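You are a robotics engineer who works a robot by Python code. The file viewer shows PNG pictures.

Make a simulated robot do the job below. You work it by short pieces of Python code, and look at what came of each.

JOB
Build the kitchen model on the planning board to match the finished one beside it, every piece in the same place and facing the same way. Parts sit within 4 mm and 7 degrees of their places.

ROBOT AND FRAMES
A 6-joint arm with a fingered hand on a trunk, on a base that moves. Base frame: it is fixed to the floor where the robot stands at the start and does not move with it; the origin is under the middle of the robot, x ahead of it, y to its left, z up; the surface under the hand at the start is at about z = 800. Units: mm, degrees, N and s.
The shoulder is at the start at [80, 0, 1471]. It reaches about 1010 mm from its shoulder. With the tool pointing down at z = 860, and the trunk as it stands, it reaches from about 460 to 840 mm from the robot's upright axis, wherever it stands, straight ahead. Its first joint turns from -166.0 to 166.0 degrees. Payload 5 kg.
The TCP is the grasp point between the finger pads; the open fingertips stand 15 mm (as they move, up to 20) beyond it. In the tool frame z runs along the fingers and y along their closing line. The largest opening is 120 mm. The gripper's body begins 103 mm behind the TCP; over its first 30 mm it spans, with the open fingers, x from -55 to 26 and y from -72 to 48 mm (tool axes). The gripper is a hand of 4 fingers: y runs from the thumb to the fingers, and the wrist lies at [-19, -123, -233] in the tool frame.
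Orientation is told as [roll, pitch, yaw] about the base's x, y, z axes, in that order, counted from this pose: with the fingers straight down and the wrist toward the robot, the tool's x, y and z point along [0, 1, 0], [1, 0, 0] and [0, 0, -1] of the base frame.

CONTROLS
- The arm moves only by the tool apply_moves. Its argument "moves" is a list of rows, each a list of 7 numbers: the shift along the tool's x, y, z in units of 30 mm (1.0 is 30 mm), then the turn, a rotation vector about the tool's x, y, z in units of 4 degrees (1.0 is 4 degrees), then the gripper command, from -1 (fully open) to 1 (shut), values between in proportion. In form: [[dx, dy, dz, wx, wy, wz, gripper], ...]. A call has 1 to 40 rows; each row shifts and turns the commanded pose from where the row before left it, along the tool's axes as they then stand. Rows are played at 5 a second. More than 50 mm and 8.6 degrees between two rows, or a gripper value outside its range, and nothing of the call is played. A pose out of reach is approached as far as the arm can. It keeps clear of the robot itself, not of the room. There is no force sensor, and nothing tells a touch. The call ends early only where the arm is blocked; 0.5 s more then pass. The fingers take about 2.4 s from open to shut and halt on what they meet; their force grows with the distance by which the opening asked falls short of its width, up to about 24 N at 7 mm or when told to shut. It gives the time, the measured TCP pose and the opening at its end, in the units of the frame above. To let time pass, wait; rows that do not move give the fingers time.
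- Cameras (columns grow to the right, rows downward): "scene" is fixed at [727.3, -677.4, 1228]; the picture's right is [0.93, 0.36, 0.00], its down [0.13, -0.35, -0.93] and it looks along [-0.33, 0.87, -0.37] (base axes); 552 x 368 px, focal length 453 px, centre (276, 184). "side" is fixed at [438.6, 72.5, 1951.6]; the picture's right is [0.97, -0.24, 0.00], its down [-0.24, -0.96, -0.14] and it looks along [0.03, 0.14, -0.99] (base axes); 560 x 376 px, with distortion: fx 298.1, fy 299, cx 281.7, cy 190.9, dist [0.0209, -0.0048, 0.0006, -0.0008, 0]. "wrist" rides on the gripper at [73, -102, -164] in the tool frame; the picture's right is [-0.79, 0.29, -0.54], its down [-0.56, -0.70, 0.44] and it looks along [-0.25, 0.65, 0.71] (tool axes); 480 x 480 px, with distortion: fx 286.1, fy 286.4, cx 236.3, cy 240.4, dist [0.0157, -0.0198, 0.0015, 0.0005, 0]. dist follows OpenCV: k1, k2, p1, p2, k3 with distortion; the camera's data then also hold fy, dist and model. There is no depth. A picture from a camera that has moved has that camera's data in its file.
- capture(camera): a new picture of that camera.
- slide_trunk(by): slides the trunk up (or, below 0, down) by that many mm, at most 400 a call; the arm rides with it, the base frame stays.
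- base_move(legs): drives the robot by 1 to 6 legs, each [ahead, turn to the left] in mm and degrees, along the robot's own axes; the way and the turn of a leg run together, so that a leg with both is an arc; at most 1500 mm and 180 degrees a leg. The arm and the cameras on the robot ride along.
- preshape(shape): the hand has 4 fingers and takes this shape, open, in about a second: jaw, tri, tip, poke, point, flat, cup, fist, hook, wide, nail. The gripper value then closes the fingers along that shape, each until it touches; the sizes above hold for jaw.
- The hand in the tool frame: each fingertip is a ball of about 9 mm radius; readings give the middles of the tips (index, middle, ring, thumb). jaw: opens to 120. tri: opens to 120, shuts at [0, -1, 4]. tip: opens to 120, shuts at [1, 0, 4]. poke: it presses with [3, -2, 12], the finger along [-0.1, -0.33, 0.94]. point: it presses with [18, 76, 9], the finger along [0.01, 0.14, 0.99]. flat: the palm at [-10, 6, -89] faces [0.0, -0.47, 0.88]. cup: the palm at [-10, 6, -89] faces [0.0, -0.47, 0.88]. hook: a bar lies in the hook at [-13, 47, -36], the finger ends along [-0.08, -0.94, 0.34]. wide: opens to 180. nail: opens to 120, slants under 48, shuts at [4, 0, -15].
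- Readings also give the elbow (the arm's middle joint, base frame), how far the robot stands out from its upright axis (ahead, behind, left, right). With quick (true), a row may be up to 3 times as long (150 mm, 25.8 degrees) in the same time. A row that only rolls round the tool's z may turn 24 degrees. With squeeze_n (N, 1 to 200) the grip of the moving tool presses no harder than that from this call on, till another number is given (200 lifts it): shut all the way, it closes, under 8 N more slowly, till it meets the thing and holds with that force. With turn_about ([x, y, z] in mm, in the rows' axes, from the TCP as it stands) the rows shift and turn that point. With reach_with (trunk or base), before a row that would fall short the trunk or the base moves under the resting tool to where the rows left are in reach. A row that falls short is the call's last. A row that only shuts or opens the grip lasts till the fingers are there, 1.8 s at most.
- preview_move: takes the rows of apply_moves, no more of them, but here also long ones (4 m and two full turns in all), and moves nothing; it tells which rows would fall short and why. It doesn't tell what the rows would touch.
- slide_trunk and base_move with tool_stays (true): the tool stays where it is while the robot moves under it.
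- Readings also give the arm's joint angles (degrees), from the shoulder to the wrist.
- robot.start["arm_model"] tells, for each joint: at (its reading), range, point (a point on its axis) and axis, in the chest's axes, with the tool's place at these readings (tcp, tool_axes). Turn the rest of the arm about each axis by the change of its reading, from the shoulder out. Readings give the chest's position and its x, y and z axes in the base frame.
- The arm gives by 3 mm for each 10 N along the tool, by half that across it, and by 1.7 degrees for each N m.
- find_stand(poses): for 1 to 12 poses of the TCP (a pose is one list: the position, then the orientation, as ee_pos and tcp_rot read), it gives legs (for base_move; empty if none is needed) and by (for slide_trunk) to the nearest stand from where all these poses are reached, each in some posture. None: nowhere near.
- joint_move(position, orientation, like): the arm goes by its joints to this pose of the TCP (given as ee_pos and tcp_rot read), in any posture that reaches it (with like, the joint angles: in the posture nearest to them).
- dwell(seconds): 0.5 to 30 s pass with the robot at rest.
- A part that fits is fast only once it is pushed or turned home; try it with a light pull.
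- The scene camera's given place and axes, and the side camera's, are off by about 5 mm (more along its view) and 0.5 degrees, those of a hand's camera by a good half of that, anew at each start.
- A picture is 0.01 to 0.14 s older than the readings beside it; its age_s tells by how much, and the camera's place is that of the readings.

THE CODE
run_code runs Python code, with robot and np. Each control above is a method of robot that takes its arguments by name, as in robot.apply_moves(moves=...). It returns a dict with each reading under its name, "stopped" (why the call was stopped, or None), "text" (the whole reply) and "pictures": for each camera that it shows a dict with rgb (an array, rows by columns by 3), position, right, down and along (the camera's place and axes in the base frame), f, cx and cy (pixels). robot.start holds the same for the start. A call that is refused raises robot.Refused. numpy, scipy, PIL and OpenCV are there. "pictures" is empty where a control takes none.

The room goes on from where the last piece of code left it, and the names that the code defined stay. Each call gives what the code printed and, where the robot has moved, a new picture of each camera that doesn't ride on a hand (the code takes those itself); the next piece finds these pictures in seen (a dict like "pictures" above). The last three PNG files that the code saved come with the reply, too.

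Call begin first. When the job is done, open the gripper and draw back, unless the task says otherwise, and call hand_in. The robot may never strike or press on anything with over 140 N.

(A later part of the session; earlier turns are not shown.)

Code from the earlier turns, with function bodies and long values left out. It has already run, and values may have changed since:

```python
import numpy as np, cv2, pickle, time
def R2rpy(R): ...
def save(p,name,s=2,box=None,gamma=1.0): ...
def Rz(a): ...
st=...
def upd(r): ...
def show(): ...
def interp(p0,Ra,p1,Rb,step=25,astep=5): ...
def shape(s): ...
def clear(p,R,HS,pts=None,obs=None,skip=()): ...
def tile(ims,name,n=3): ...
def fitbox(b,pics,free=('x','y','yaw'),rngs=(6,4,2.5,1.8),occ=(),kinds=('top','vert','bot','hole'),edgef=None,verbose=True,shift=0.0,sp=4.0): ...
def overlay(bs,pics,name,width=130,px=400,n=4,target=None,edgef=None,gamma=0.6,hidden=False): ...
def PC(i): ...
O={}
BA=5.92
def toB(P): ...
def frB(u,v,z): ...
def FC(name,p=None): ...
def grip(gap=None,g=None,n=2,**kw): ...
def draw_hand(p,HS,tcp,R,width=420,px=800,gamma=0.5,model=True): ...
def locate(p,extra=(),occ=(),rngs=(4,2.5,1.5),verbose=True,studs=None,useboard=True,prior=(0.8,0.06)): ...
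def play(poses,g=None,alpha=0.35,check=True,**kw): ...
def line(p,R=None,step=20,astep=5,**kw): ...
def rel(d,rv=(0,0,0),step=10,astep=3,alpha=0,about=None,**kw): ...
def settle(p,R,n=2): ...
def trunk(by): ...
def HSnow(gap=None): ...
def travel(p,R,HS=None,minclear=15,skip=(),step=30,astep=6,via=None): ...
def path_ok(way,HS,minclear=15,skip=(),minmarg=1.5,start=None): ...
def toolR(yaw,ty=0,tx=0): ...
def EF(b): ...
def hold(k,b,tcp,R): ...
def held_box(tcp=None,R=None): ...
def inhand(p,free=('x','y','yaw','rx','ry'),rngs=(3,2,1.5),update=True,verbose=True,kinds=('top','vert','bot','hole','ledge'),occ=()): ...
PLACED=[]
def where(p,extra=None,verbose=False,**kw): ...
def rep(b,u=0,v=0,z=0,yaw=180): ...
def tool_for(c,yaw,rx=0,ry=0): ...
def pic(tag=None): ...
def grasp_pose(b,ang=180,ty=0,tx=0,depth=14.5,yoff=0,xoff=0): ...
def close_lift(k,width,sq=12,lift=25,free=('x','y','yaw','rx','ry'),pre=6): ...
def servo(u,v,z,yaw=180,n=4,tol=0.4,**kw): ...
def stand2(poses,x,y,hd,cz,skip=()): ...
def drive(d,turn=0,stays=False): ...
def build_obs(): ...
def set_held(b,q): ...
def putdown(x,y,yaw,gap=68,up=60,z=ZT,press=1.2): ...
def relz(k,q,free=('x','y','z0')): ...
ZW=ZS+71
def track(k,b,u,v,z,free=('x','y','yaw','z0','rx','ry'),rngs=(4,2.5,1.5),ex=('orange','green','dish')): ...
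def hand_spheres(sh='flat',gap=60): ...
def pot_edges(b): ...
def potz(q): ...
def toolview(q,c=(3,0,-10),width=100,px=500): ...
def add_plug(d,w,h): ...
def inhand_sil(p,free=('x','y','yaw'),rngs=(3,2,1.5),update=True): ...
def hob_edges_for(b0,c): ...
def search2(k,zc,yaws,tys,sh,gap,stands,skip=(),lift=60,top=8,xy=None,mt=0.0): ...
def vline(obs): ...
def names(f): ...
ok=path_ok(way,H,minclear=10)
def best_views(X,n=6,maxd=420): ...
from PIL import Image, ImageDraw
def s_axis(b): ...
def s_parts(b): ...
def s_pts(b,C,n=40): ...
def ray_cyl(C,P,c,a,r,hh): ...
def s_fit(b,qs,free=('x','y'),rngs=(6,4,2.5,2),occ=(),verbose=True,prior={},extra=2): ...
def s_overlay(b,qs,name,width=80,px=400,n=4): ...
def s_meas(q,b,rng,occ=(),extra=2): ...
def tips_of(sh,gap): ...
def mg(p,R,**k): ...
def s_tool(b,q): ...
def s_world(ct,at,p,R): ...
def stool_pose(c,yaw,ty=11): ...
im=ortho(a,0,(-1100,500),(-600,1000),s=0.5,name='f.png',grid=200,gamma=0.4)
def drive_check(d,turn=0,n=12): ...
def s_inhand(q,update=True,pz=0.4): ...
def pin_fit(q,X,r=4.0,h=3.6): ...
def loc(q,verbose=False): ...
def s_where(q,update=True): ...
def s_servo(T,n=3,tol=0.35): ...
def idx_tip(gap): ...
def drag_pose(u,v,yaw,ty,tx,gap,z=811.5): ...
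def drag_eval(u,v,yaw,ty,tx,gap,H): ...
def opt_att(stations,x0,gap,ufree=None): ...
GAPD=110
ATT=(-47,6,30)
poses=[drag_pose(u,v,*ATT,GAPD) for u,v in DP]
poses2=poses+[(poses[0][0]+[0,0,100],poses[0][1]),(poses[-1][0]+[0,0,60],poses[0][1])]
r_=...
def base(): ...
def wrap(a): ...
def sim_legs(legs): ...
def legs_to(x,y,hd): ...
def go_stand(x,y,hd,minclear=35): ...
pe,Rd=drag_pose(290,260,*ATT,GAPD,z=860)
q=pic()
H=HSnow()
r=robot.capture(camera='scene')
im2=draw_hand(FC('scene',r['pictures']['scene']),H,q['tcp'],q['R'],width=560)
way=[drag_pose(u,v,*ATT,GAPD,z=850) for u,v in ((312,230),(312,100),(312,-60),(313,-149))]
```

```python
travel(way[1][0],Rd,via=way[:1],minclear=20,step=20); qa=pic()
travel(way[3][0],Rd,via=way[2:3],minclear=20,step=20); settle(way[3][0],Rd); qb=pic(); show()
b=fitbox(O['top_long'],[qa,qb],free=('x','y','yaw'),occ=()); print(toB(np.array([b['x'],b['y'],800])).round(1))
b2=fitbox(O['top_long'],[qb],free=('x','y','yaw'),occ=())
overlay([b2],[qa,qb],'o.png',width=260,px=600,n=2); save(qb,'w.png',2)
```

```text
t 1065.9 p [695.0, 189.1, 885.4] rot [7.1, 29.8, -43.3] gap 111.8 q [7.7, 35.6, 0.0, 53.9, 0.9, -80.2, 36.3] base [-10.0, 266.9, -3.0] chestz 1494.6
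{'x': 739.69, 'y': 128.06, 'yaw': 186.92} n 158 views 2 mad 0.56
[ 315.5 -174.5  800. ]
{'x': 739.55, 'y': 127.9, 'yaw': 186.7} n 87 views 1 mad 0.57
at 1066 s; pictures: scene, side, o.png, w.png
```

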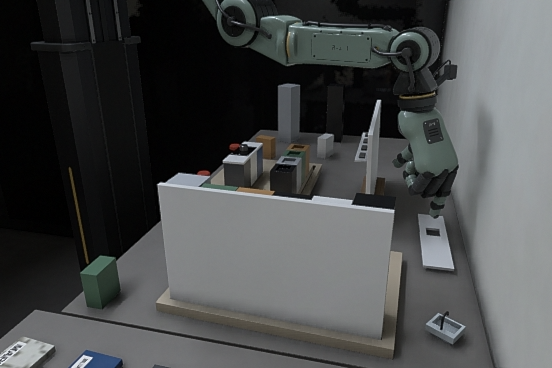

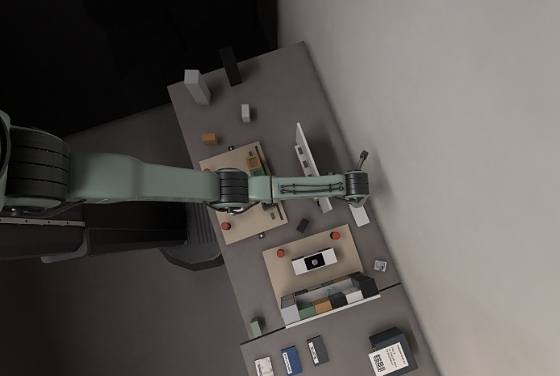

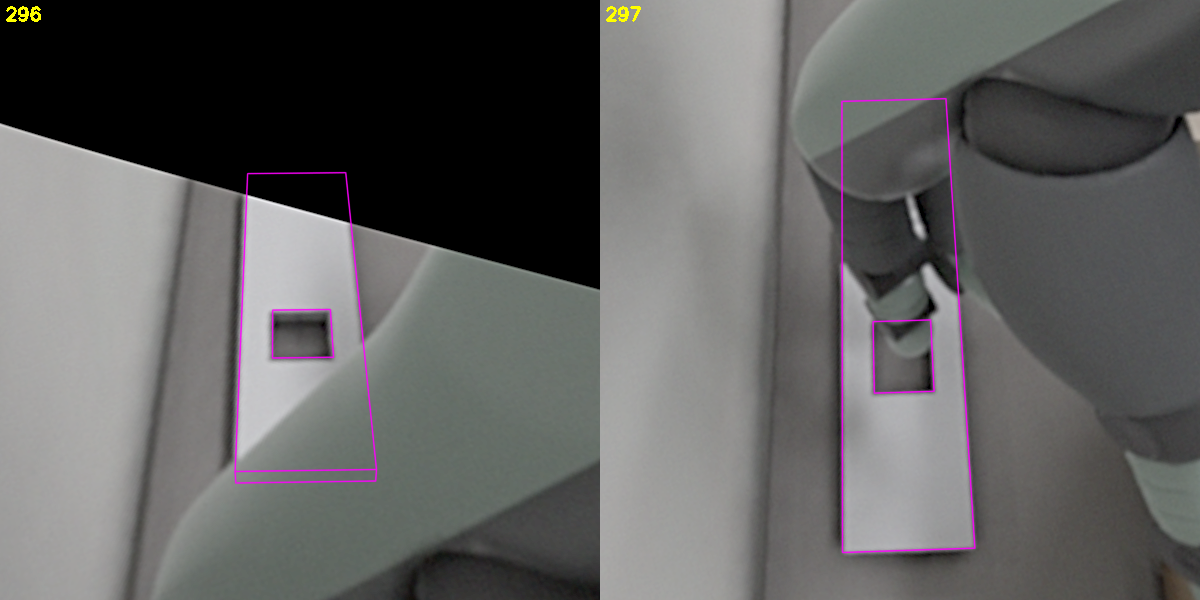

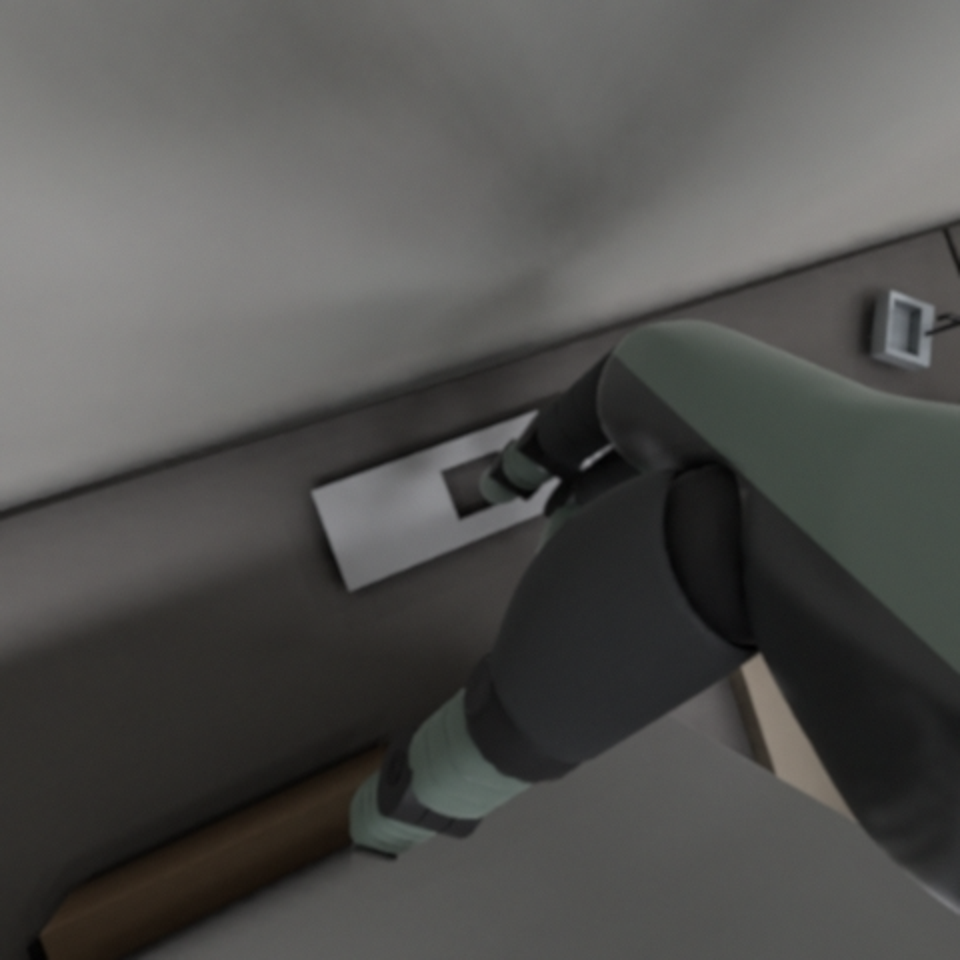

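```python
O['top_long'].update(x=b['x'],y=b['y'],yaw=b['yaw']); build_obs()
p,_=drag_pose(314.5,-149,*ATT,GAPD,z=822); line(p,Rd,step=10)
p,_=drag_pose(314.5,-149,*ATT,GAPD,z=811.7); line(p,Rd,step=4); settle(p,Rd); qa=pic(); show(); print((qa['tcp']+qa['R']@np.array(qa['tips'][0])).round(1))
p,_=drag_pose(313,-89,*ATT,GAPD,z=811.7); line(p,Rd,step=6); qb=pic(); show(); print((qb['tcp']+qb['R']@np.array(qb['tips'][0])).round(1))
g=dict(O['top_long']); X=frB(314,-174.5+54,0); g.update(x=X[0],y=X[1])
b2=fitbox(g,[qb],free=('x','y','yaw'),rngs=(10,6,4,2.5)); print(toB(np.array([b2['x'],b2['y'],800])).round(1))
ia=overlay([O['top_long']],[qa],'o1.png',width=260,px=600,n=1); overlay([b2],[qb],'o2.png',width=260,px=600,n=1)
```

```text
t 1070.5 p [695.8, 188.7, 846.8] rot [6.6, 29.9, -44.1] gap 111.8 q [7.6, 37.8, 0.0, 43.5, 0.5, -72.4, 36.9] base [-10.0, 266.9, -3.0] chestz 1494.6
[733.7 153.1 810.7]
t 1073.4 p [687.8, 249.5, 848.4] rot [6.6, 29.9, -43.5] gap 111.8 q [2.1, 33.9, 0.0, 50.7, -0.4, -75.6, 42.1] base [-10.0, 266.9, -3.0] chestz 1494.6
[726.2 213.1 811.6]
{'x': 731.24, 'y': 180.99, 'yaw': 186.61} n 72 views 1 mad 0.65
[ 312.6 -121.   800. ]
at 1073 s; pictures: scene, side, o1.png, o2.png
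```

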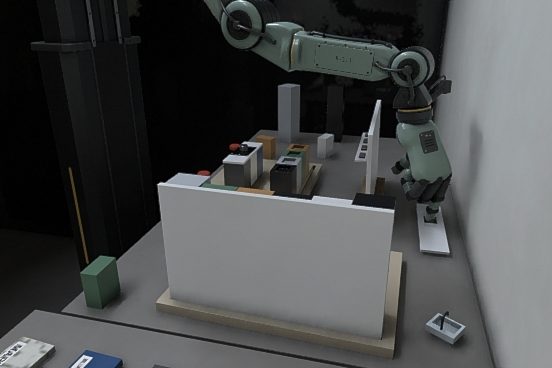

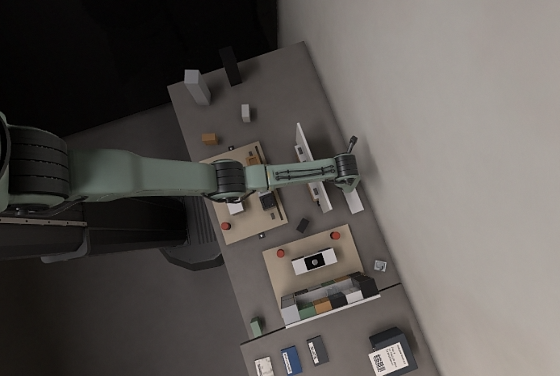

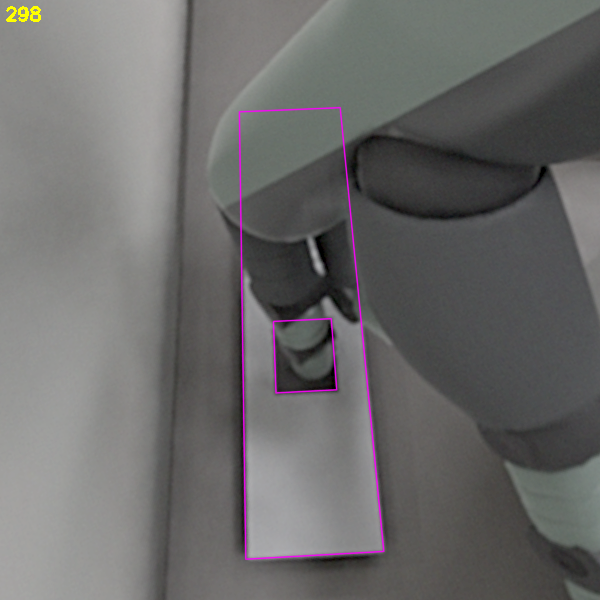

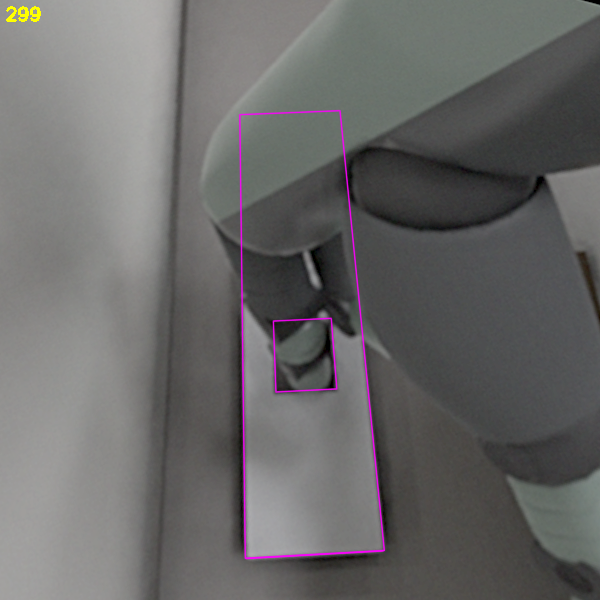

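```python
H=HSnow()
DP2=[(312,30),(312,165),(298,220),(265,280),(245,325),(240,360)]
way=[drag_pose(u,v,*ATT,GAPD,z=811.7) for u,v in DP2]
print(path_ok(way,H,minclear=20,skip=('table','top_long')))
for w in way[:2]: line(w[0],Rd,step=12)
qa=pic(); g=dict(O['top_long']); X=frB(312,165-32,0); g.update(x=X[0],y=X[1]); b2=fitbox(g,[qa],free=('x','y','yaw'),rngs=(8,5,3,2)); print(toB(np.array([b2['x'],b2['y'],800])).round(1))
overlay([b2],[qa],'o1.png',width=260,px=500,n=1)
assert abs(toB(np.array([b2['x'],b2['y'],800]))[1]-133)<6
for w in way[2:]: line(w[0],Rd,step=10)
qb=pic(); show(); save(qb,'w.png',2)
```

```text
(True, (28.7, 'room'), np.float64(31.008765478130947))
{'x': 704.41, 'y': 433.01, 'yaw': 184.62} n 68 views 1 mad 0.55
[311.9 132.5 800. ]
t 1086.1 p [570.5, 688.6, 848.6] rot [7.0, 29.9, -43.6] gap 111.8 q [-42.2, 38.0, 0.0, 42.9, -6.7, -74.7, 88.0] base [-10.0, 266.9, -3.0] chestz 1494.6
at 1086 s; pictures: scene, side, o1.png, w.png
```

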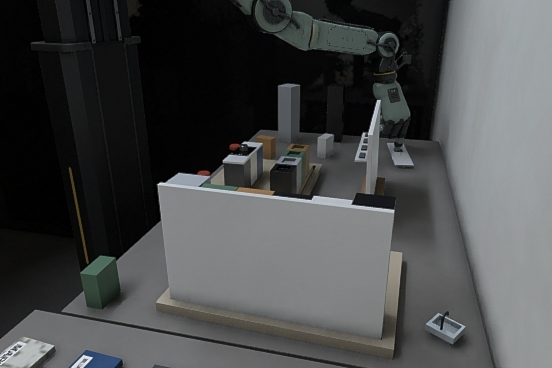

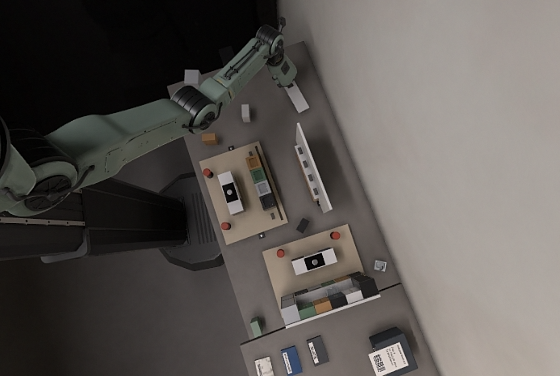

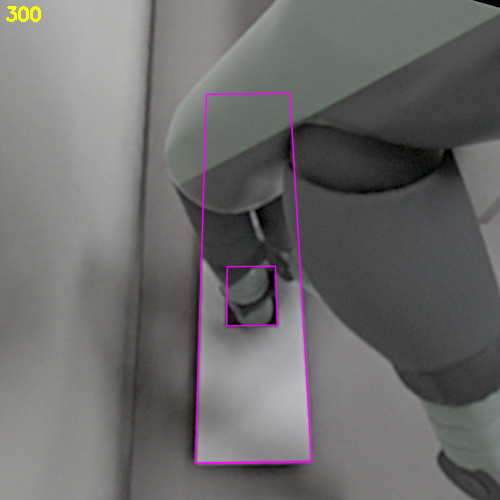

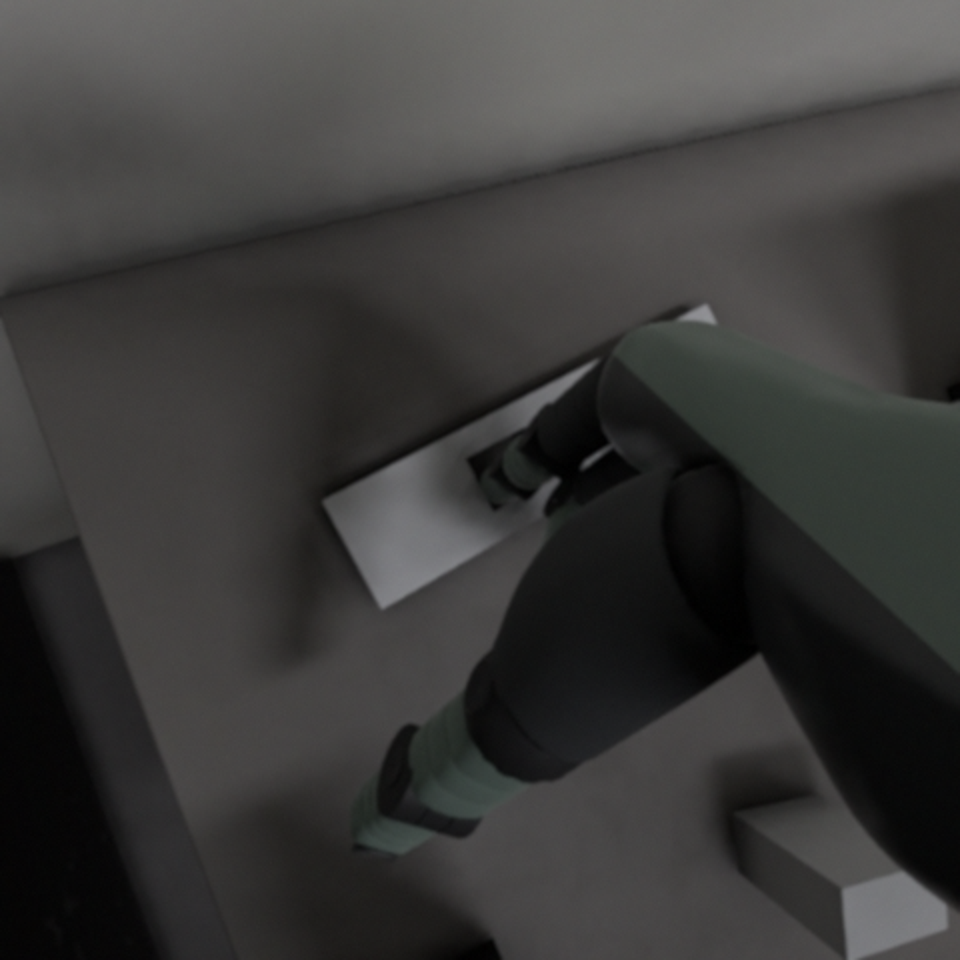

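```python
rel(Rz(BA)@np.array([2,-4,0.]),step=3); rel([0,0,15],step=5); rel([0,0,45],step=15); qa=pic()
X=frB(250,328,0); g=dict(O['top_long'],x=X[0],y=X[1],yaw=200)
b=fitbox(g,[qa],free=('x','y','yaw'),rngs=(12,8,5,3,2)); O['top_long'].update(x=b['x'],y=b['y'],yaw=b['yaw']); build_obs(); print(toB(np.array([b['x'],b['y'],800])).round(1))
grip(64)
pg,Rg=grasp_pose(O['top_long'],ang=180,tx=-1,depth=0); print(pg,R2rpy(Rg))
travel(np.r_[pg[:2],900]+Rg@np.array([-70,0,0.]),Rg,minclear=15); qb=pic()
travel(np.r_[pg[:2],870]+Rg@np.array([-25,0,0.]),Rg,minclear=15); qc=pic(); show()
b=fitbox(dict(O['top_long'],h=5,z0=804),[qa,qb,qc],free=('x','y','yaw','d','w','z0','hd','hw','hy','hx'),kinds=('top','hole'))
overlay([b],[qa,qb,qc],'o.png',width=260,px=600,n=3)
```

```text
{'x': 620.03, 'y': 622.65, 'yaw': 193.88} n 103 views 1 mad 0.47
[247.5 329.8 800. ]
[619.96 622.64 810.14] [-0.   -1.   13.88]
t 1095.7 p [626.1, 597.7, 870.7] rot [0.2, -1.1, 13.8] gap 63.9 q [-36.1, 20.7, 0.0, 71.0, -14.0, -55.9, 23.4] base [-10.0, 266.9, -3.0] chestz 1494.6
{'x': 620.1, 'y': 622.4, 'yaw': 194.06, 'd': 49.69, 'w': 203.97, 'z0': 802.38, 'hd': 26.41, 'hw': 32.62, 'hy': -25.64, 'hx': -0.04} n 350 views 3 mad 0.08
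at 1096 s; pictures: scene, side, o.png
```

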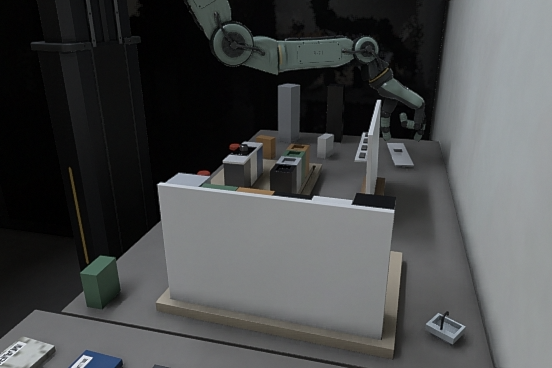

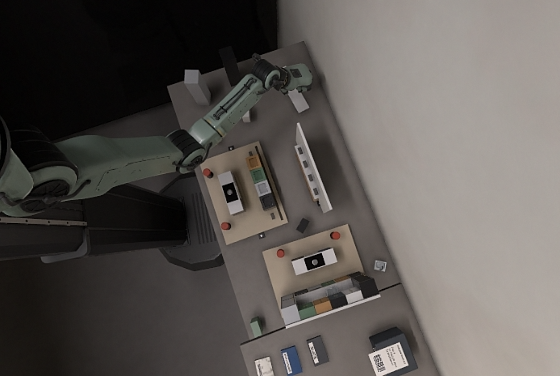

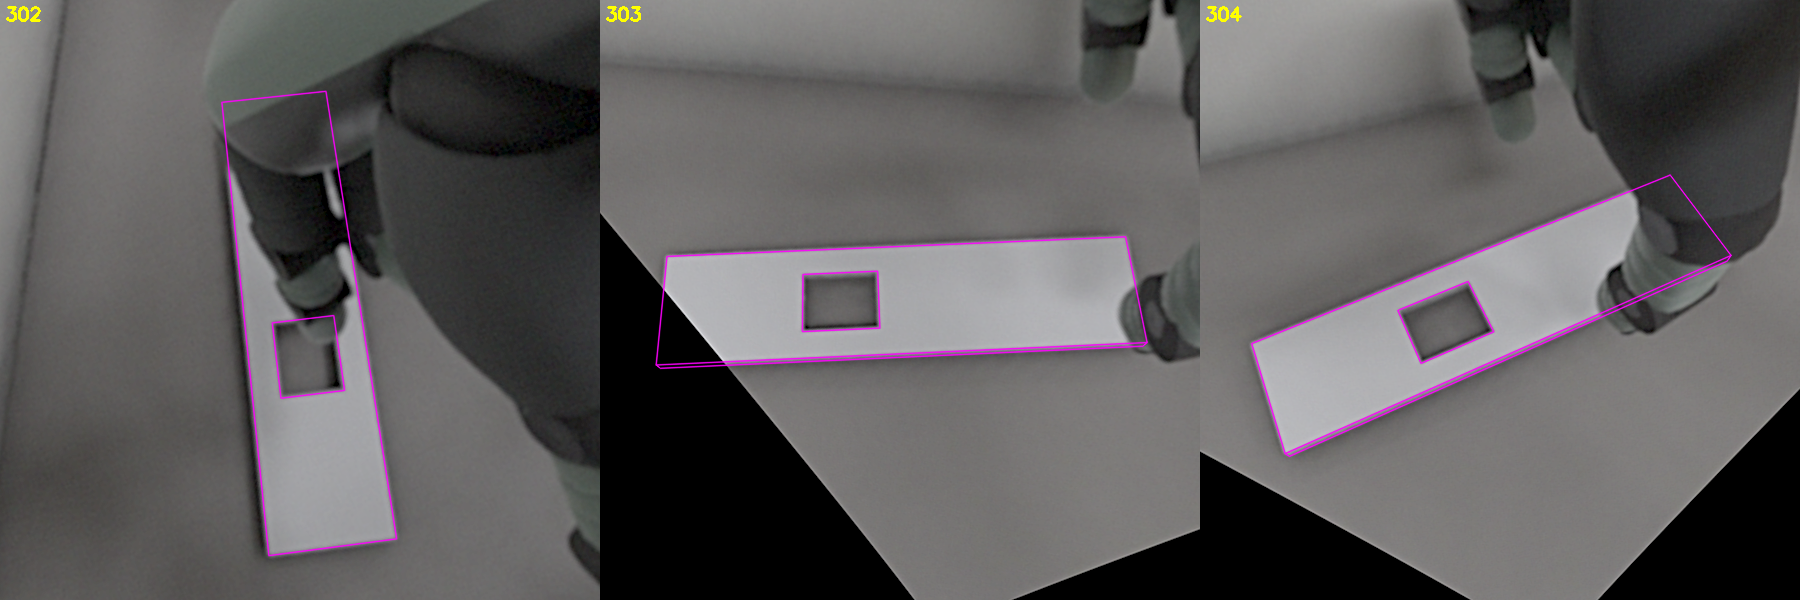

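```python
O['top_long']=dict(x=b['x'],y=b['y'],yaw=b['yaw'],d=49.3,w=203.1,h=5.0,z0=803.5,hd=26.3,hw=32.4,hy=-25.55,hx=0.0)
b=fitbox(O['top_long'],[qb,qc],free=('x','y','yaw'),kinds=('top','hole')); O['top_long'].update(x=b['x'],y=b['y'],yaw=b['yaw']); build_obs()
Rg=toolR(b['yaw']-180,0,-1); pg=np.array([b['x'],b['y'],815.])
Rp=toolR(BA,0,-1); pp=frB(0,0,ZW+11.5)
H3=hand_spheres('tri',62)
print(clear(pg,Rg,H3,skip=('table','top_long')),clear(pp,Rp,H3,skip=('green','dish')),clear(pp,Rp,H3,skip=()))
PS=[(pg,Rg),(pg+[0,0,100],Rg),(pp,Rp),(pp+[0,0,40],Rp)]
for xy in ((-60,300),(-100,300),(-140,300),(-100,360),(-140,360),(-100,420)):
    for hd in (-3,20):
        print(xy,hd,[None if (r_:=stand2(PS,xy[0],xy[1],hd,cz)) is None else (round(r_[0]),round(r_[1])) for cz in (1495,1450,1400)])
```

```text
{'x': 619.58, 'y': 622.45, 'yaw': 194.07} n 245 views 2 mad 0.12
(np.float64(47.91029989368295), 'tallK') (np.float64(34.59677350113103), 'oven') (np.float64(7.553368422175549), 'green')
(-60, 300) -3 [(0, 109), (1, 109), (3, 109)]
(-60, 300) 20 [(2, 109), (3, 109), (5, 109)]
(-100, 300) -3 [(5, 109), (7, 109), (9, 109)]
(-100, 300) 20 [(7, 109), (8, 109), (11, 109)]
(-140, 300) -3 [None, (12, 109), (14, 109)]
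(-140, 300) 20 [None, (14, 109), (16, 109)]
(-100, 360) -3 [(8, 109), (9, 109), (11, 105)]
(-100, 360) 20 [(10, 109), (11, 109), (14, 95)]
(-140, 360) -3 [(0, 109), (14, 109), (16, 108)]
(-140, 360) 20 [(13, 109), (16, 109), (19, 99)]
(-100, 420) -3 [(11, 109), (13, 101), (15, 85)]
(-100, 420) 20 [(14, 108), (15, 91), (18, 73)]
at 1096 s; pictures: none, as the robot has not moved
```

```python
travel(np.array([610,560,1130.]),toolR(6,0),minclear=15); print(sim_legs([(-130,0)])); drive(-130); trunk(1435-st.chest[2])
print(clear(st.cp,st.cR,hand_spheres('tri',120))); shape('tri'); grip(62)
print(stand2(PS,*base(),st.chest[2]))
travel(pg+[0,0,35],Rg,minclear=12); settle(pg+[0,0,35],Rg); qa=pic(); show()
b=fitbox(O['top_long'],[qa],free=('x','y','yaw'),kinds=('top','hole')); overlay([b],[qa],'o.png',width=260,px=700,n=1); print(qa['tips'])
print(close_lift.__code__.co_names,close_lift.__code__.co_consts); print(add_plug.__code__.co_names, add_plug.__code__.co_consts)
```

```text
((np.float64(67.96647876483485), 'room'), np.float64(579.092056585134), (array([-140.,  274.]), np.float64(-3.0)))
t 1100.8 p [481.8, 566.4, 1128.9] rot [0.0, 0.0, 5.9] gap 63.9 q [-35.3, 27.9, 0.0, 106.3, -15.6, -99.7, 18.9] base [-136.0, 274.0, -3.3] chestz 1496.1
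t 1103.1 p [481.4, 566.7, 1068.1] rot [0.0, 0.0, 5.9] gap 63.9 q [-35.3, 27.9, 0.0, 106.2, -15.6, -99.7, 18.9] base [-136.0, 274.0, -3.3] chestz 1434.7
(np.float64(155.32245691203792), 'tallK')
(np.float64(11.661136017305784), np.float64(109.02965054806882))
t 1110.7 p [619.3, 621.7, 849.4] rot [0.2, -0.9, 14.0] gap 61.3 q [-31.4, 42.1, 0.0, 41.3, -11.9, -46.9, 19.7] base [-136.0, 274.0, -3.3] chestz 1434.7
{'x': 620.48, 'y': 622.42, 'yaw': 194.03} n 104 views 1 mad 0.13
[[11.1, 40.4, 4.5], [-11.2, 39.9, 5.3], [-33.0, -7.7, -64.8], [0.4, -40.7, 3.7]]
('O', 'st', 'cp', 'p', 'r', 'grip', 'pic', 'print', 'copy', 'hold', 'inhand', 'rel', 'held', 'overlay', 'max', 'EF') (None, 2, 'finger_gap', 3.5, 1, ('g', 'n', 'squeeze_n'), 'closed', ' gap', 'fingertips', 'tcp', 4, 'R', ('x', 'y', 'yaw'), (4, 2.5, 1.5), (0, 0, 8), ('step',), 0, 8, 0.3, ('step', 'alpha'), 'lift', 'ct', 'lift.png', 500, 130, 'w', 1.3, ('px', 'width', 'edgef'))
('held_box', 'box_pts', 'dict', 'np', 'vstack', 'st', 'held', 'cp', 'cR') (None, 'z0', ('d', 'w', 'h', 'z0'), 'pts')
at 1111 s; pictures: scene, side, o.png
```

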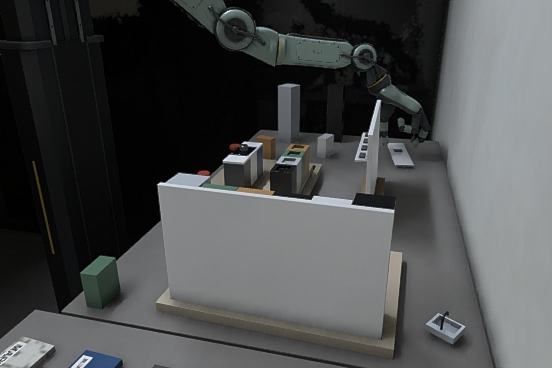

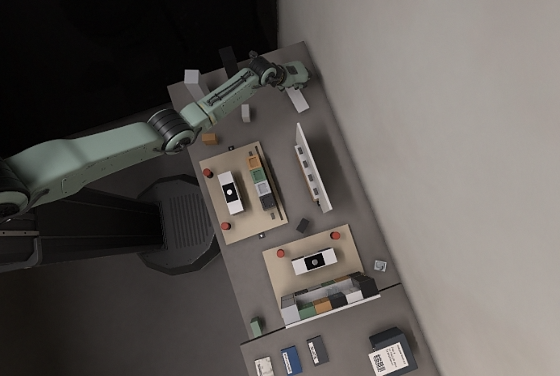

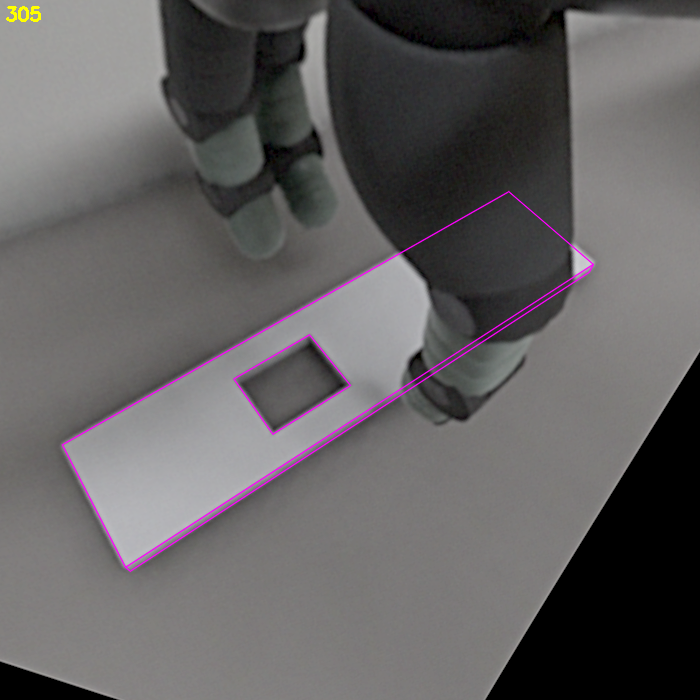

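```python
O['top_long'].update(x=(b['x']+O['top_long']['x'])/2+0.2,y=b['y'],yaw=b['yaw']); b=O['top_long']; build_obs()
grip(58)
pg=np.array([b['x'],b['y'],0.])+Rz(b['yaw']-180)@np.array([0.3,-3,0]); pg[2]=819
line(pg+[0,0,10],Rg,step=10); line(pg,Rg,step=5); settle(pg,Rg); q=pic(); print('cmd',st.cp.round(1),'read',q['tcp'].round(1),R2rpy(q['R']).round(1))
bb=fitbox(b,[q],free=('x','y','yaw'),kinds=('top','hole')); print('plate in tool',((np.array([bb['x'],bb['y'],808.5])-q['tcp'])@q['R']).round(1))
for i in range(4):
    rel([0,0,-1.2 if i else -2],step=2); q=pic(); print('cmd',st.cp[2].round(1),'read',q['tcp'][2].round(1),R2rpy(q['R']).round(1),np.round(q['tips'],1)[[0,1,3]].tolist(), relz('top_long',q) if False else '')
overlay([bb],[q],'o.png',width=130,px=700,n=1)
```

```text
cmd [621.3 619.6 819.1] read [621.1 619.3 818.4] [-0.4 -1.  14. ]
{'x': 619.64, 'y': 621.8, 'yaw': 194.0} n 101 views 1 mad 0.07
plate in tool [ 2.9 -1.   9.9]
cmd 817.1 read 816.9 [-0.4 -1.  14. ] [[10.9, 37.2, 4.9], [-11.2, 37.7, 5.5], [-0.1, -39.3, 4.3]] 
cmd 815.9 read 815.8 [-0.4 -1.  14. ] [[10.9, 37.2, 4.9], [-11.2, 37.7, 5.5], [-0.1, -39.3, 4.3]] 
cmd 814.7 read 815.2 [-0.4 -1.  14. ] [[10.9, 37.2, 4.9], [-11.2, 37.7, 5.5], [-0.6, -39.8, 3.2]] 
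cmd 813.5 read 815.8 [-0.3 -0.9 14. ] [[10.9, 37.2, 4.9], [-11.2, 37.7, 5.5], [0.0, -39.4, 3.8]]
at 1120 s; pictures: scene, side, o.png
```

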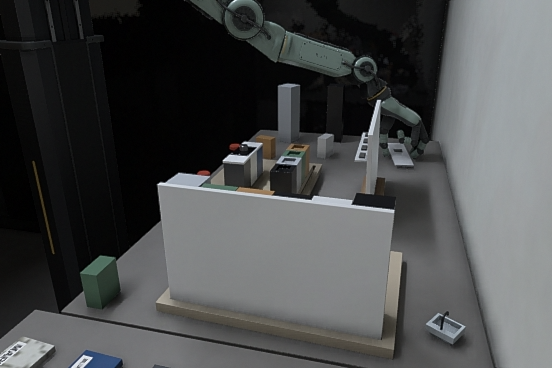

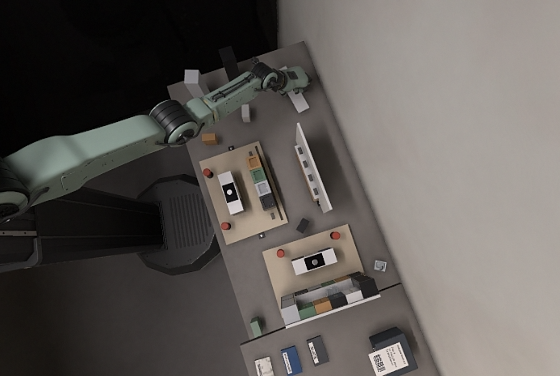

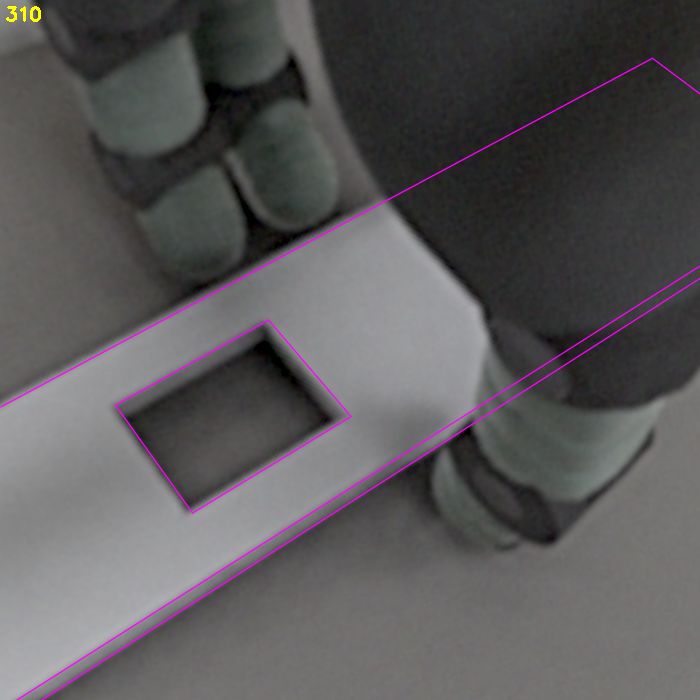

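```python
rel([0,0,0.7],step=2)
grip(g=1,n=4,squeeze_n=5); q=pic(); print('closed gap',q['gap'],np.round(q['tips'],1)[[0,1,3]].tolist(),q['tcp'].round(1))
bb=fitbox(dict(b,x=619.64,y=621.8),[q],free=('x','y','yaw'),kinds=('top','hole')); print('plate in tool',((np.array([bb['x'],bb['y'],808.5])-q['tcp'])@q['R']).round(2))
hold('top_long',bb,q['tcp'],q['R']); build_obs()
rel([0,0,6.5],step=2.5,squeeze_n=3.5)
for i in range(3):
    q=pic(); hb=held_box(q['tcp'],q['R']); f_=fitbox(hb,[q],free=('x','y','z0','yaw','rx','ry'),kinds=('top','hole'),verbose=False); f2_=fitbox(hb,[q],free=('x','y','yaw'),kinds=('top','hole'),verbose=False)
    print(st.r['t'],q['gap'],{k:round(float(f_[k]-hb.get(k,0)),2) for k in ('x','y','z0','yaw','rx','ry')},{k:round(float(f2_[k]-hb.get(k,0)),2) for k in ('x','y','yaw')},round(hb['z0'],1))
    if i<2: upd(robot.dwell(seconds=1.5))
overlay([hb],[q],'o.png',width=230,px=800,n=1)
```

```text
closed gap 44.5 [[10.6, 29.3, 4.2], [-11.3, 28.8, 3.7], [-0.3, -35.1, 4.4]] [620.2 619.6 815.6]
{'x': 616.29, 'y': 621.83, 'yaw': 193.88} n 96 views 1 mad 0.22
plate in tool [ 3.16 -3.31  7.04]
1124.8 44.6 {'x': 0.11, 'y': 0.11, 'z0': 0.5, 'yaw': 0.24, 'rx': -0.43, 'ry': -0.14} {'x': 0.42, 'y': 0.17, 'yaw': 0.03} 807.9
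1126.8 43.5 {'x': -0.07, 'y': 0.25, 'z0': 0.17, 'yaw': -0.21, 'rx': -0.36, 'ry': 0.66} {'x': -0.08, 'y': 0.24, 'yaw': -0.39} 807.8
1128.8 44.8 {'x': -0.14, 'y': -0.08, 'z0': 0.44, 'yaw': 0.27, 'rx': -0.03, 'ry': -0.11} {'x': 0.09, 'y': -0.02, 'yaw': 0.24} 807.8
at 1129 s; pictures: scene, side, o.png
```

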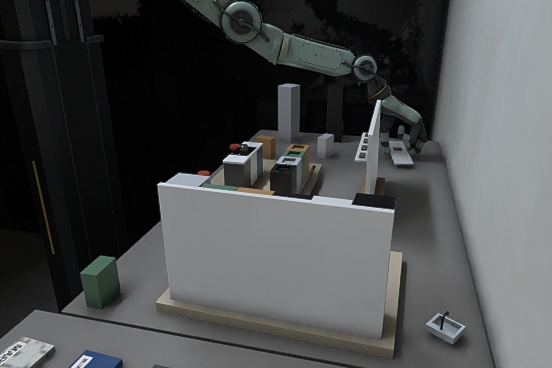

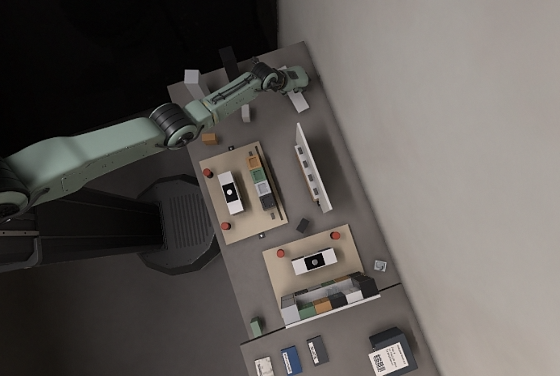

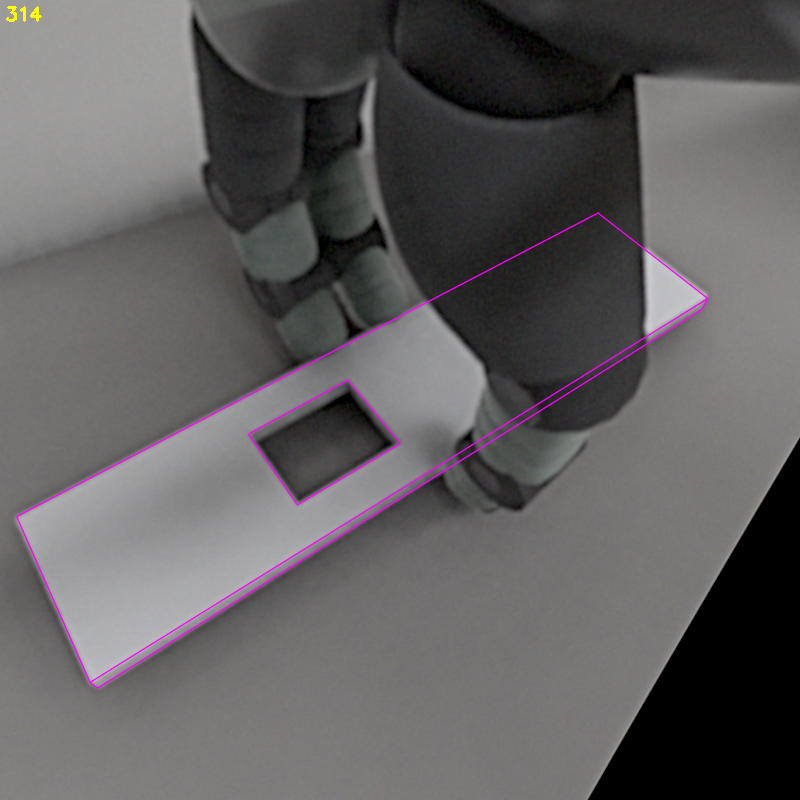

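```python
print([toB(np.array([O[k]['x'],O[k]['y'],0]))[:2].round(1) for k in ('orange','green','dish','oven')])
add_plug(26,185,4)
H=HSnow(); TU,TV=0.5,0.0
p3,R3=tool_for(frB(TU,TV,ZW+10),BA+180)
w1=(st.cp+[0,0,15],st.cR); w2=(st.cp+[-15,-5,100],st.cR); w3=tool_for(frB(110,300,ZW+24),BA+184); w4=tool_for(frB(20,170,ZW+24),BA+180); w5=tool_for(frB(TU,TV,ZW+22),BA+180)
print(R2rpy(R3).round(1)); ok=path_ok([w2,w3,w4,w5],H,minclear=8,start=w1); print(ok); assert ok[0]
poses=[w1]
for a_,b_ in ((w1,w2),(w2,w3),(w3,w4),(w4,w5)): poses+=interp(a_[0],a_[1],b_[0],b_[1],step=24,astep=3)
play([(st.cp+[0,0,6],st.cR)]+poses); line(p3,R3,step=6)
q=pic(); show(); inhand(q,kinds=('top','hole')); r_=where(q); b=r_[0] if isinstance(r_,tuple) else r_; rep(b,TU,TV,ZW)
overlay([held_box(q['tcp'],q['R'])],[q],'o.png',width=260,px=900,n=1)
```

```text
[array([-0.4, 76.6]), array([ 0.1, 25.4]), array([  0.5, -25.5]), array([  0.5, -76.2])]
[-0.4 -0.8  6.1]
Traceback (most recent call last):
  File "code152", line 6, in <module>
    print(R2rpy(R3).round(1)); ok=path_ok([w2,w3,w4,w5],H,minclear=8,start=w1); print(ok); assert ok[0]
                                  ~~~~~~~^^^^^^^^^^^^^^^^^^^^^^^^^^^^^^^^^^^^^
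ValueError: not enough values to unpack (expected 3, got 2)
at 1129 s; pictures: none, as the robot has not moved
```

```python
ok=path_ok([w2,w3,w4,w5],H,minclear=8,skip=('table',)); print(ok); assert ok[0]
poses=[w1]
for a_,b_ in ((w1,w2),(w2,w3),(w3,w4),(w4,w5)): poses+=interp(a_[0],a_[1],b_[0],b_[1],step=24,astep=3)
print(len(poses),type(poses[-1]),poses[-1][0])
play([(st.cp+[0,0,6],st.cR)]+poses); line(p3,R3,step=6)
q=pic(); show(); inhand(q,kinds=('top','hole')); r_=where(q); b=r_[0] if isinstance(r_,tuple) else r_; rep(b,TU,TV,ZW)
overlay([held_box(q['tcp'],q['R'])],[q],'o.png',width=260,px=900,n=1)
```

```text
(True, (17.0, 'green'), np.float64(13.545841020955358))
26 <class 'tuple'> [411.89 266.37 920.21]
large err [ 2.11 -0.77 -2.91]
t 1136.0 p [413.0, 267.6, 910.0] rot [-0.4, -1.1, 6.4] gap 44.1 q [2.8, -1.9, 0.0, 118.0, 7.4, -78.7, -11.5] base [-136.0, 274.0, -3.3] chestz 1434.0
inhand d [-0.15  0.09  0.   -0.04  0.7   0.87]
at 1136 s; pictures: scene, side, o.png
```

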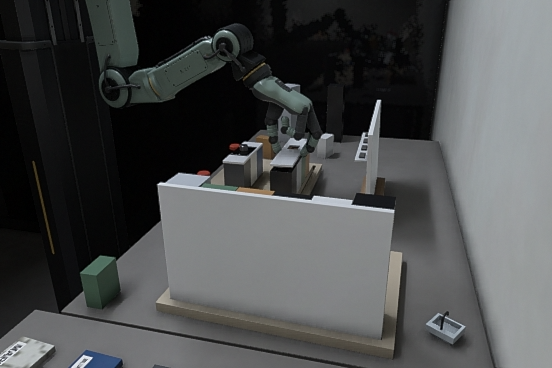

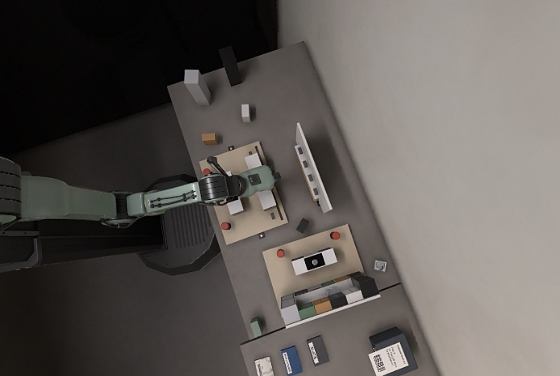

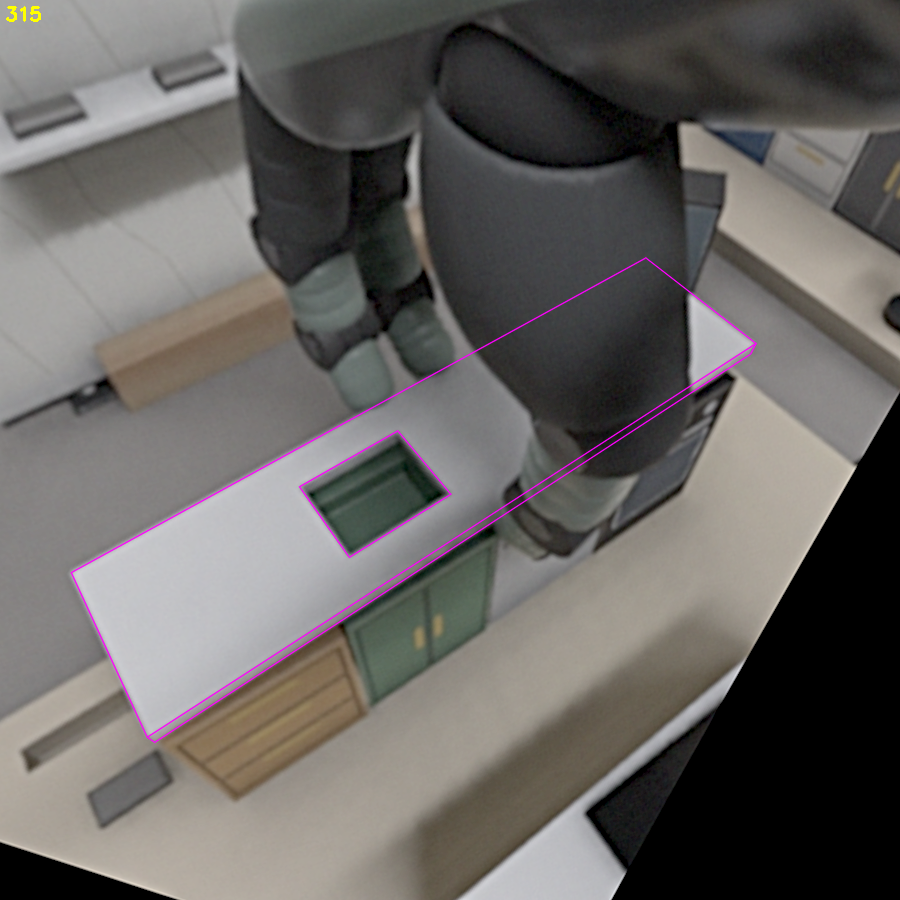

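```python
print(rep(b,TU,TV,ZW)); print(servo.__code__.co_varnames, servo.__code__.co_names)
r_=servo(TU,TV,ZW+6.5,n=3,tol=0.35); show()
q=st.pics[-1]; q=PC(len(st.pics)-1); ql=loc(q) 
hb=held_box(q['tcp'],q['R']); f_=fitbox(hb,[q],free=('x','y','z0','yaw','rx','ry'),kinds=('top','hole'),verbose=False); print({k:round(float(f_[k]-hb.get(k,0)),2) for k in ('x','y','z0','yaw','rx','ry')})
f_=fitbox(hb,[ql],free=('x','y','z0','yaw','rx','ry'),kinds=('top','hole'),verbose=False); print(rep(f_,TU,TV,ZW))
```

```text
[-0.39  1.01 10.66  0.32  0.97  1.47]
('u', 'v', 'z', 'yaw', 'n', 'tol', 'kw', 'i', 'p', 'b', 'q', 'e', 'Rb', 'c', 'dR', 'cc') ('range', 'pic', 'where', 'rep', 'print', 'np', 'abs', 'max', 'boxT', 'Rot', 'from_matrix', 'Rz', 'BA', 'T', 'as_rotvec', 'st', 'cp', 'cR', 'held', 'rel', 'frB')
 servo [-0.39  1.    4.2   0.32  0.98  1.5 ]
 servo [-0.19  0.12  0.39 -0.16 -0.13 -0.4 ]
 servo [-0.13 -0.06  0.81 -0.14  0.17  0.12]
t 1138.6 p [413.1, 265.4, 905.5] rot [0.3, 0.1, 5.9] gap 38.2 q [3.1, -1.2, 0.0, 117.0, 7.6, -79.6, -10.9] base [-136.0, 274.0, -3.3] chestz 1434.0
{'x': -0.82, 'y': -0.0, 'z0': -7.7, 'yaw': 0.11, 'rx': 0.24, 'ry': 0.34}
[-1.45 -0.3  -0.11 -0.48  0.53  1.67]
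at 1139 s; pictures: scene, side
```

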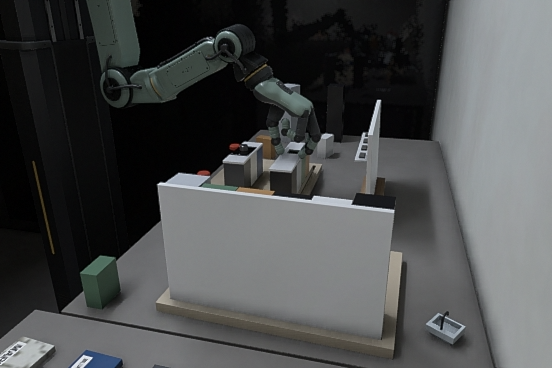

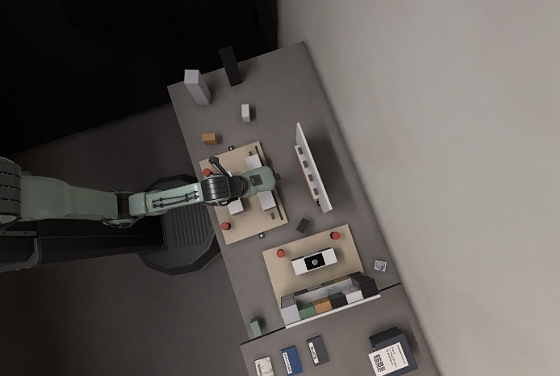

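```python
grip(64,squeeze_n=12); st.held=None
rel([0,0,30],step=10); qa=pic(); 
O['top_long']=dict(x=frB(0,0,0)[0],y=frB(0,0,0)[1],yaw=BA+180,d=49.3,w=203.1,h=5.0,z0=ZW,hd=26.3,hw=32.4,hy=-25.55,hx=0.0); build_obs()
travel(frB(-10,-70,960),toolR(BA,0,0),minclear=12); qb=pic(); show()
def loc2(q,names=None,occ=(),verbose=False):
    names=PLACED if names is None else names
    ql=locate(q,extra=[O[k] for k in names],occ=occ,verbose=verbose); return ql[0] if isinstance(ql,tuple) else ql
qs=[loc2(x,occ=[O['top_long']],verbose=True) for x in (qa,qb)]
for ql in qs:
    f_=fitbox(O['top_long'],[ql],free=('x','y','z0','yaw','rx','ry'),kinds=('top','hole'),verbose=False); print(rep(f_,0,0,ZW))
f_=fitbox(O['top_long'],qs,free=('x','y','z0','yaw','rx','ry'),kinds=('top','hole'),verbose=False); print(rep(f_,0,0,ZW))
overlay([O['top_long']],qs,'o.png',width=250,px=900,n=2)
```

```text
t 1143.2 p [405.2, 198.2, 960.5] rot [-0.1, -0.2, 5.9] gap 63.3 q [13.9, 2.7, 0.0, 122.5, 13.6, -90.3, -18.6] base [-136.0, 274.0, -3.3] chestz 1434.6
locate n 160 e [-1.37  0.38 -0.05 -0.06 -0.12  0.07] mad 0.18
locate n 112 e [-0.41 -0.88  0.07 -0.02 -0.01  0.  ] mad 0.33
Traceback (most recent call last):
  File "code155", line 10, in <module>
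    f_=fitbox(O['top_long'],[ql],free=('x','y','z0','yaw','rx','ry'),kinds=('top','hole'),verbose=False); print(rep(f_,0,0,ZW))
KeyError: 'rx'
at 1143 s; pictures: scene, side
```

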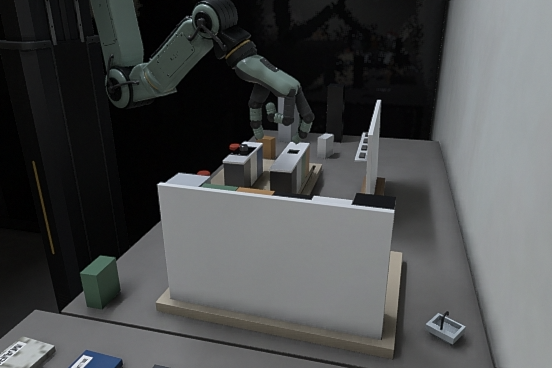

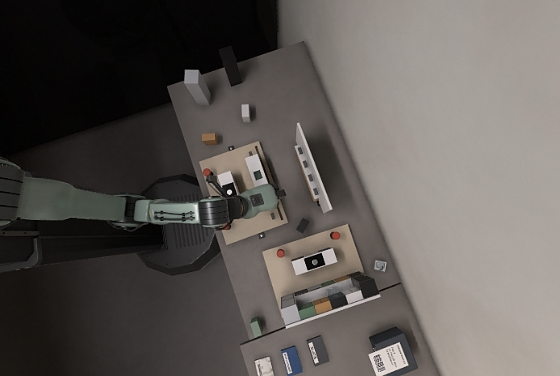

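```python
O['top_long'].update(rx=0.,ry=0.)
for ql in qs:
    f_=fitbox(O['top_long'],[ql],free=('x','y','z0','yaw','rx','ry'),kinds=('top','hole'),verbose=False); print(rep(f_,0,0,ZW))
f_=fitbox(O['top_long'],qs,free=('x','y','z0','yaw','rx','ry'),kinds=('top','hole'),verbose=False); print(rep(f_,0,0,ZW))
overlay([O['top_long']],qs,'o.png',width=250,px=900,n=2)
r=robot.capture(camera='scene'); save(r['pictures']['scene'],'s.png',8,box=(215,125,345,205),gamma=0.7)
```

```text
[-1.05 -0.14  0.1  -0.22  0.58  2.65]
[-0.46 -0.26 -1.25 -0.23  0.32  3.29]
[-0.71 -0.22 -0.75 -0.23  0.4   3.1 ]
at 1143 s; pictures: o.png, s.png
```

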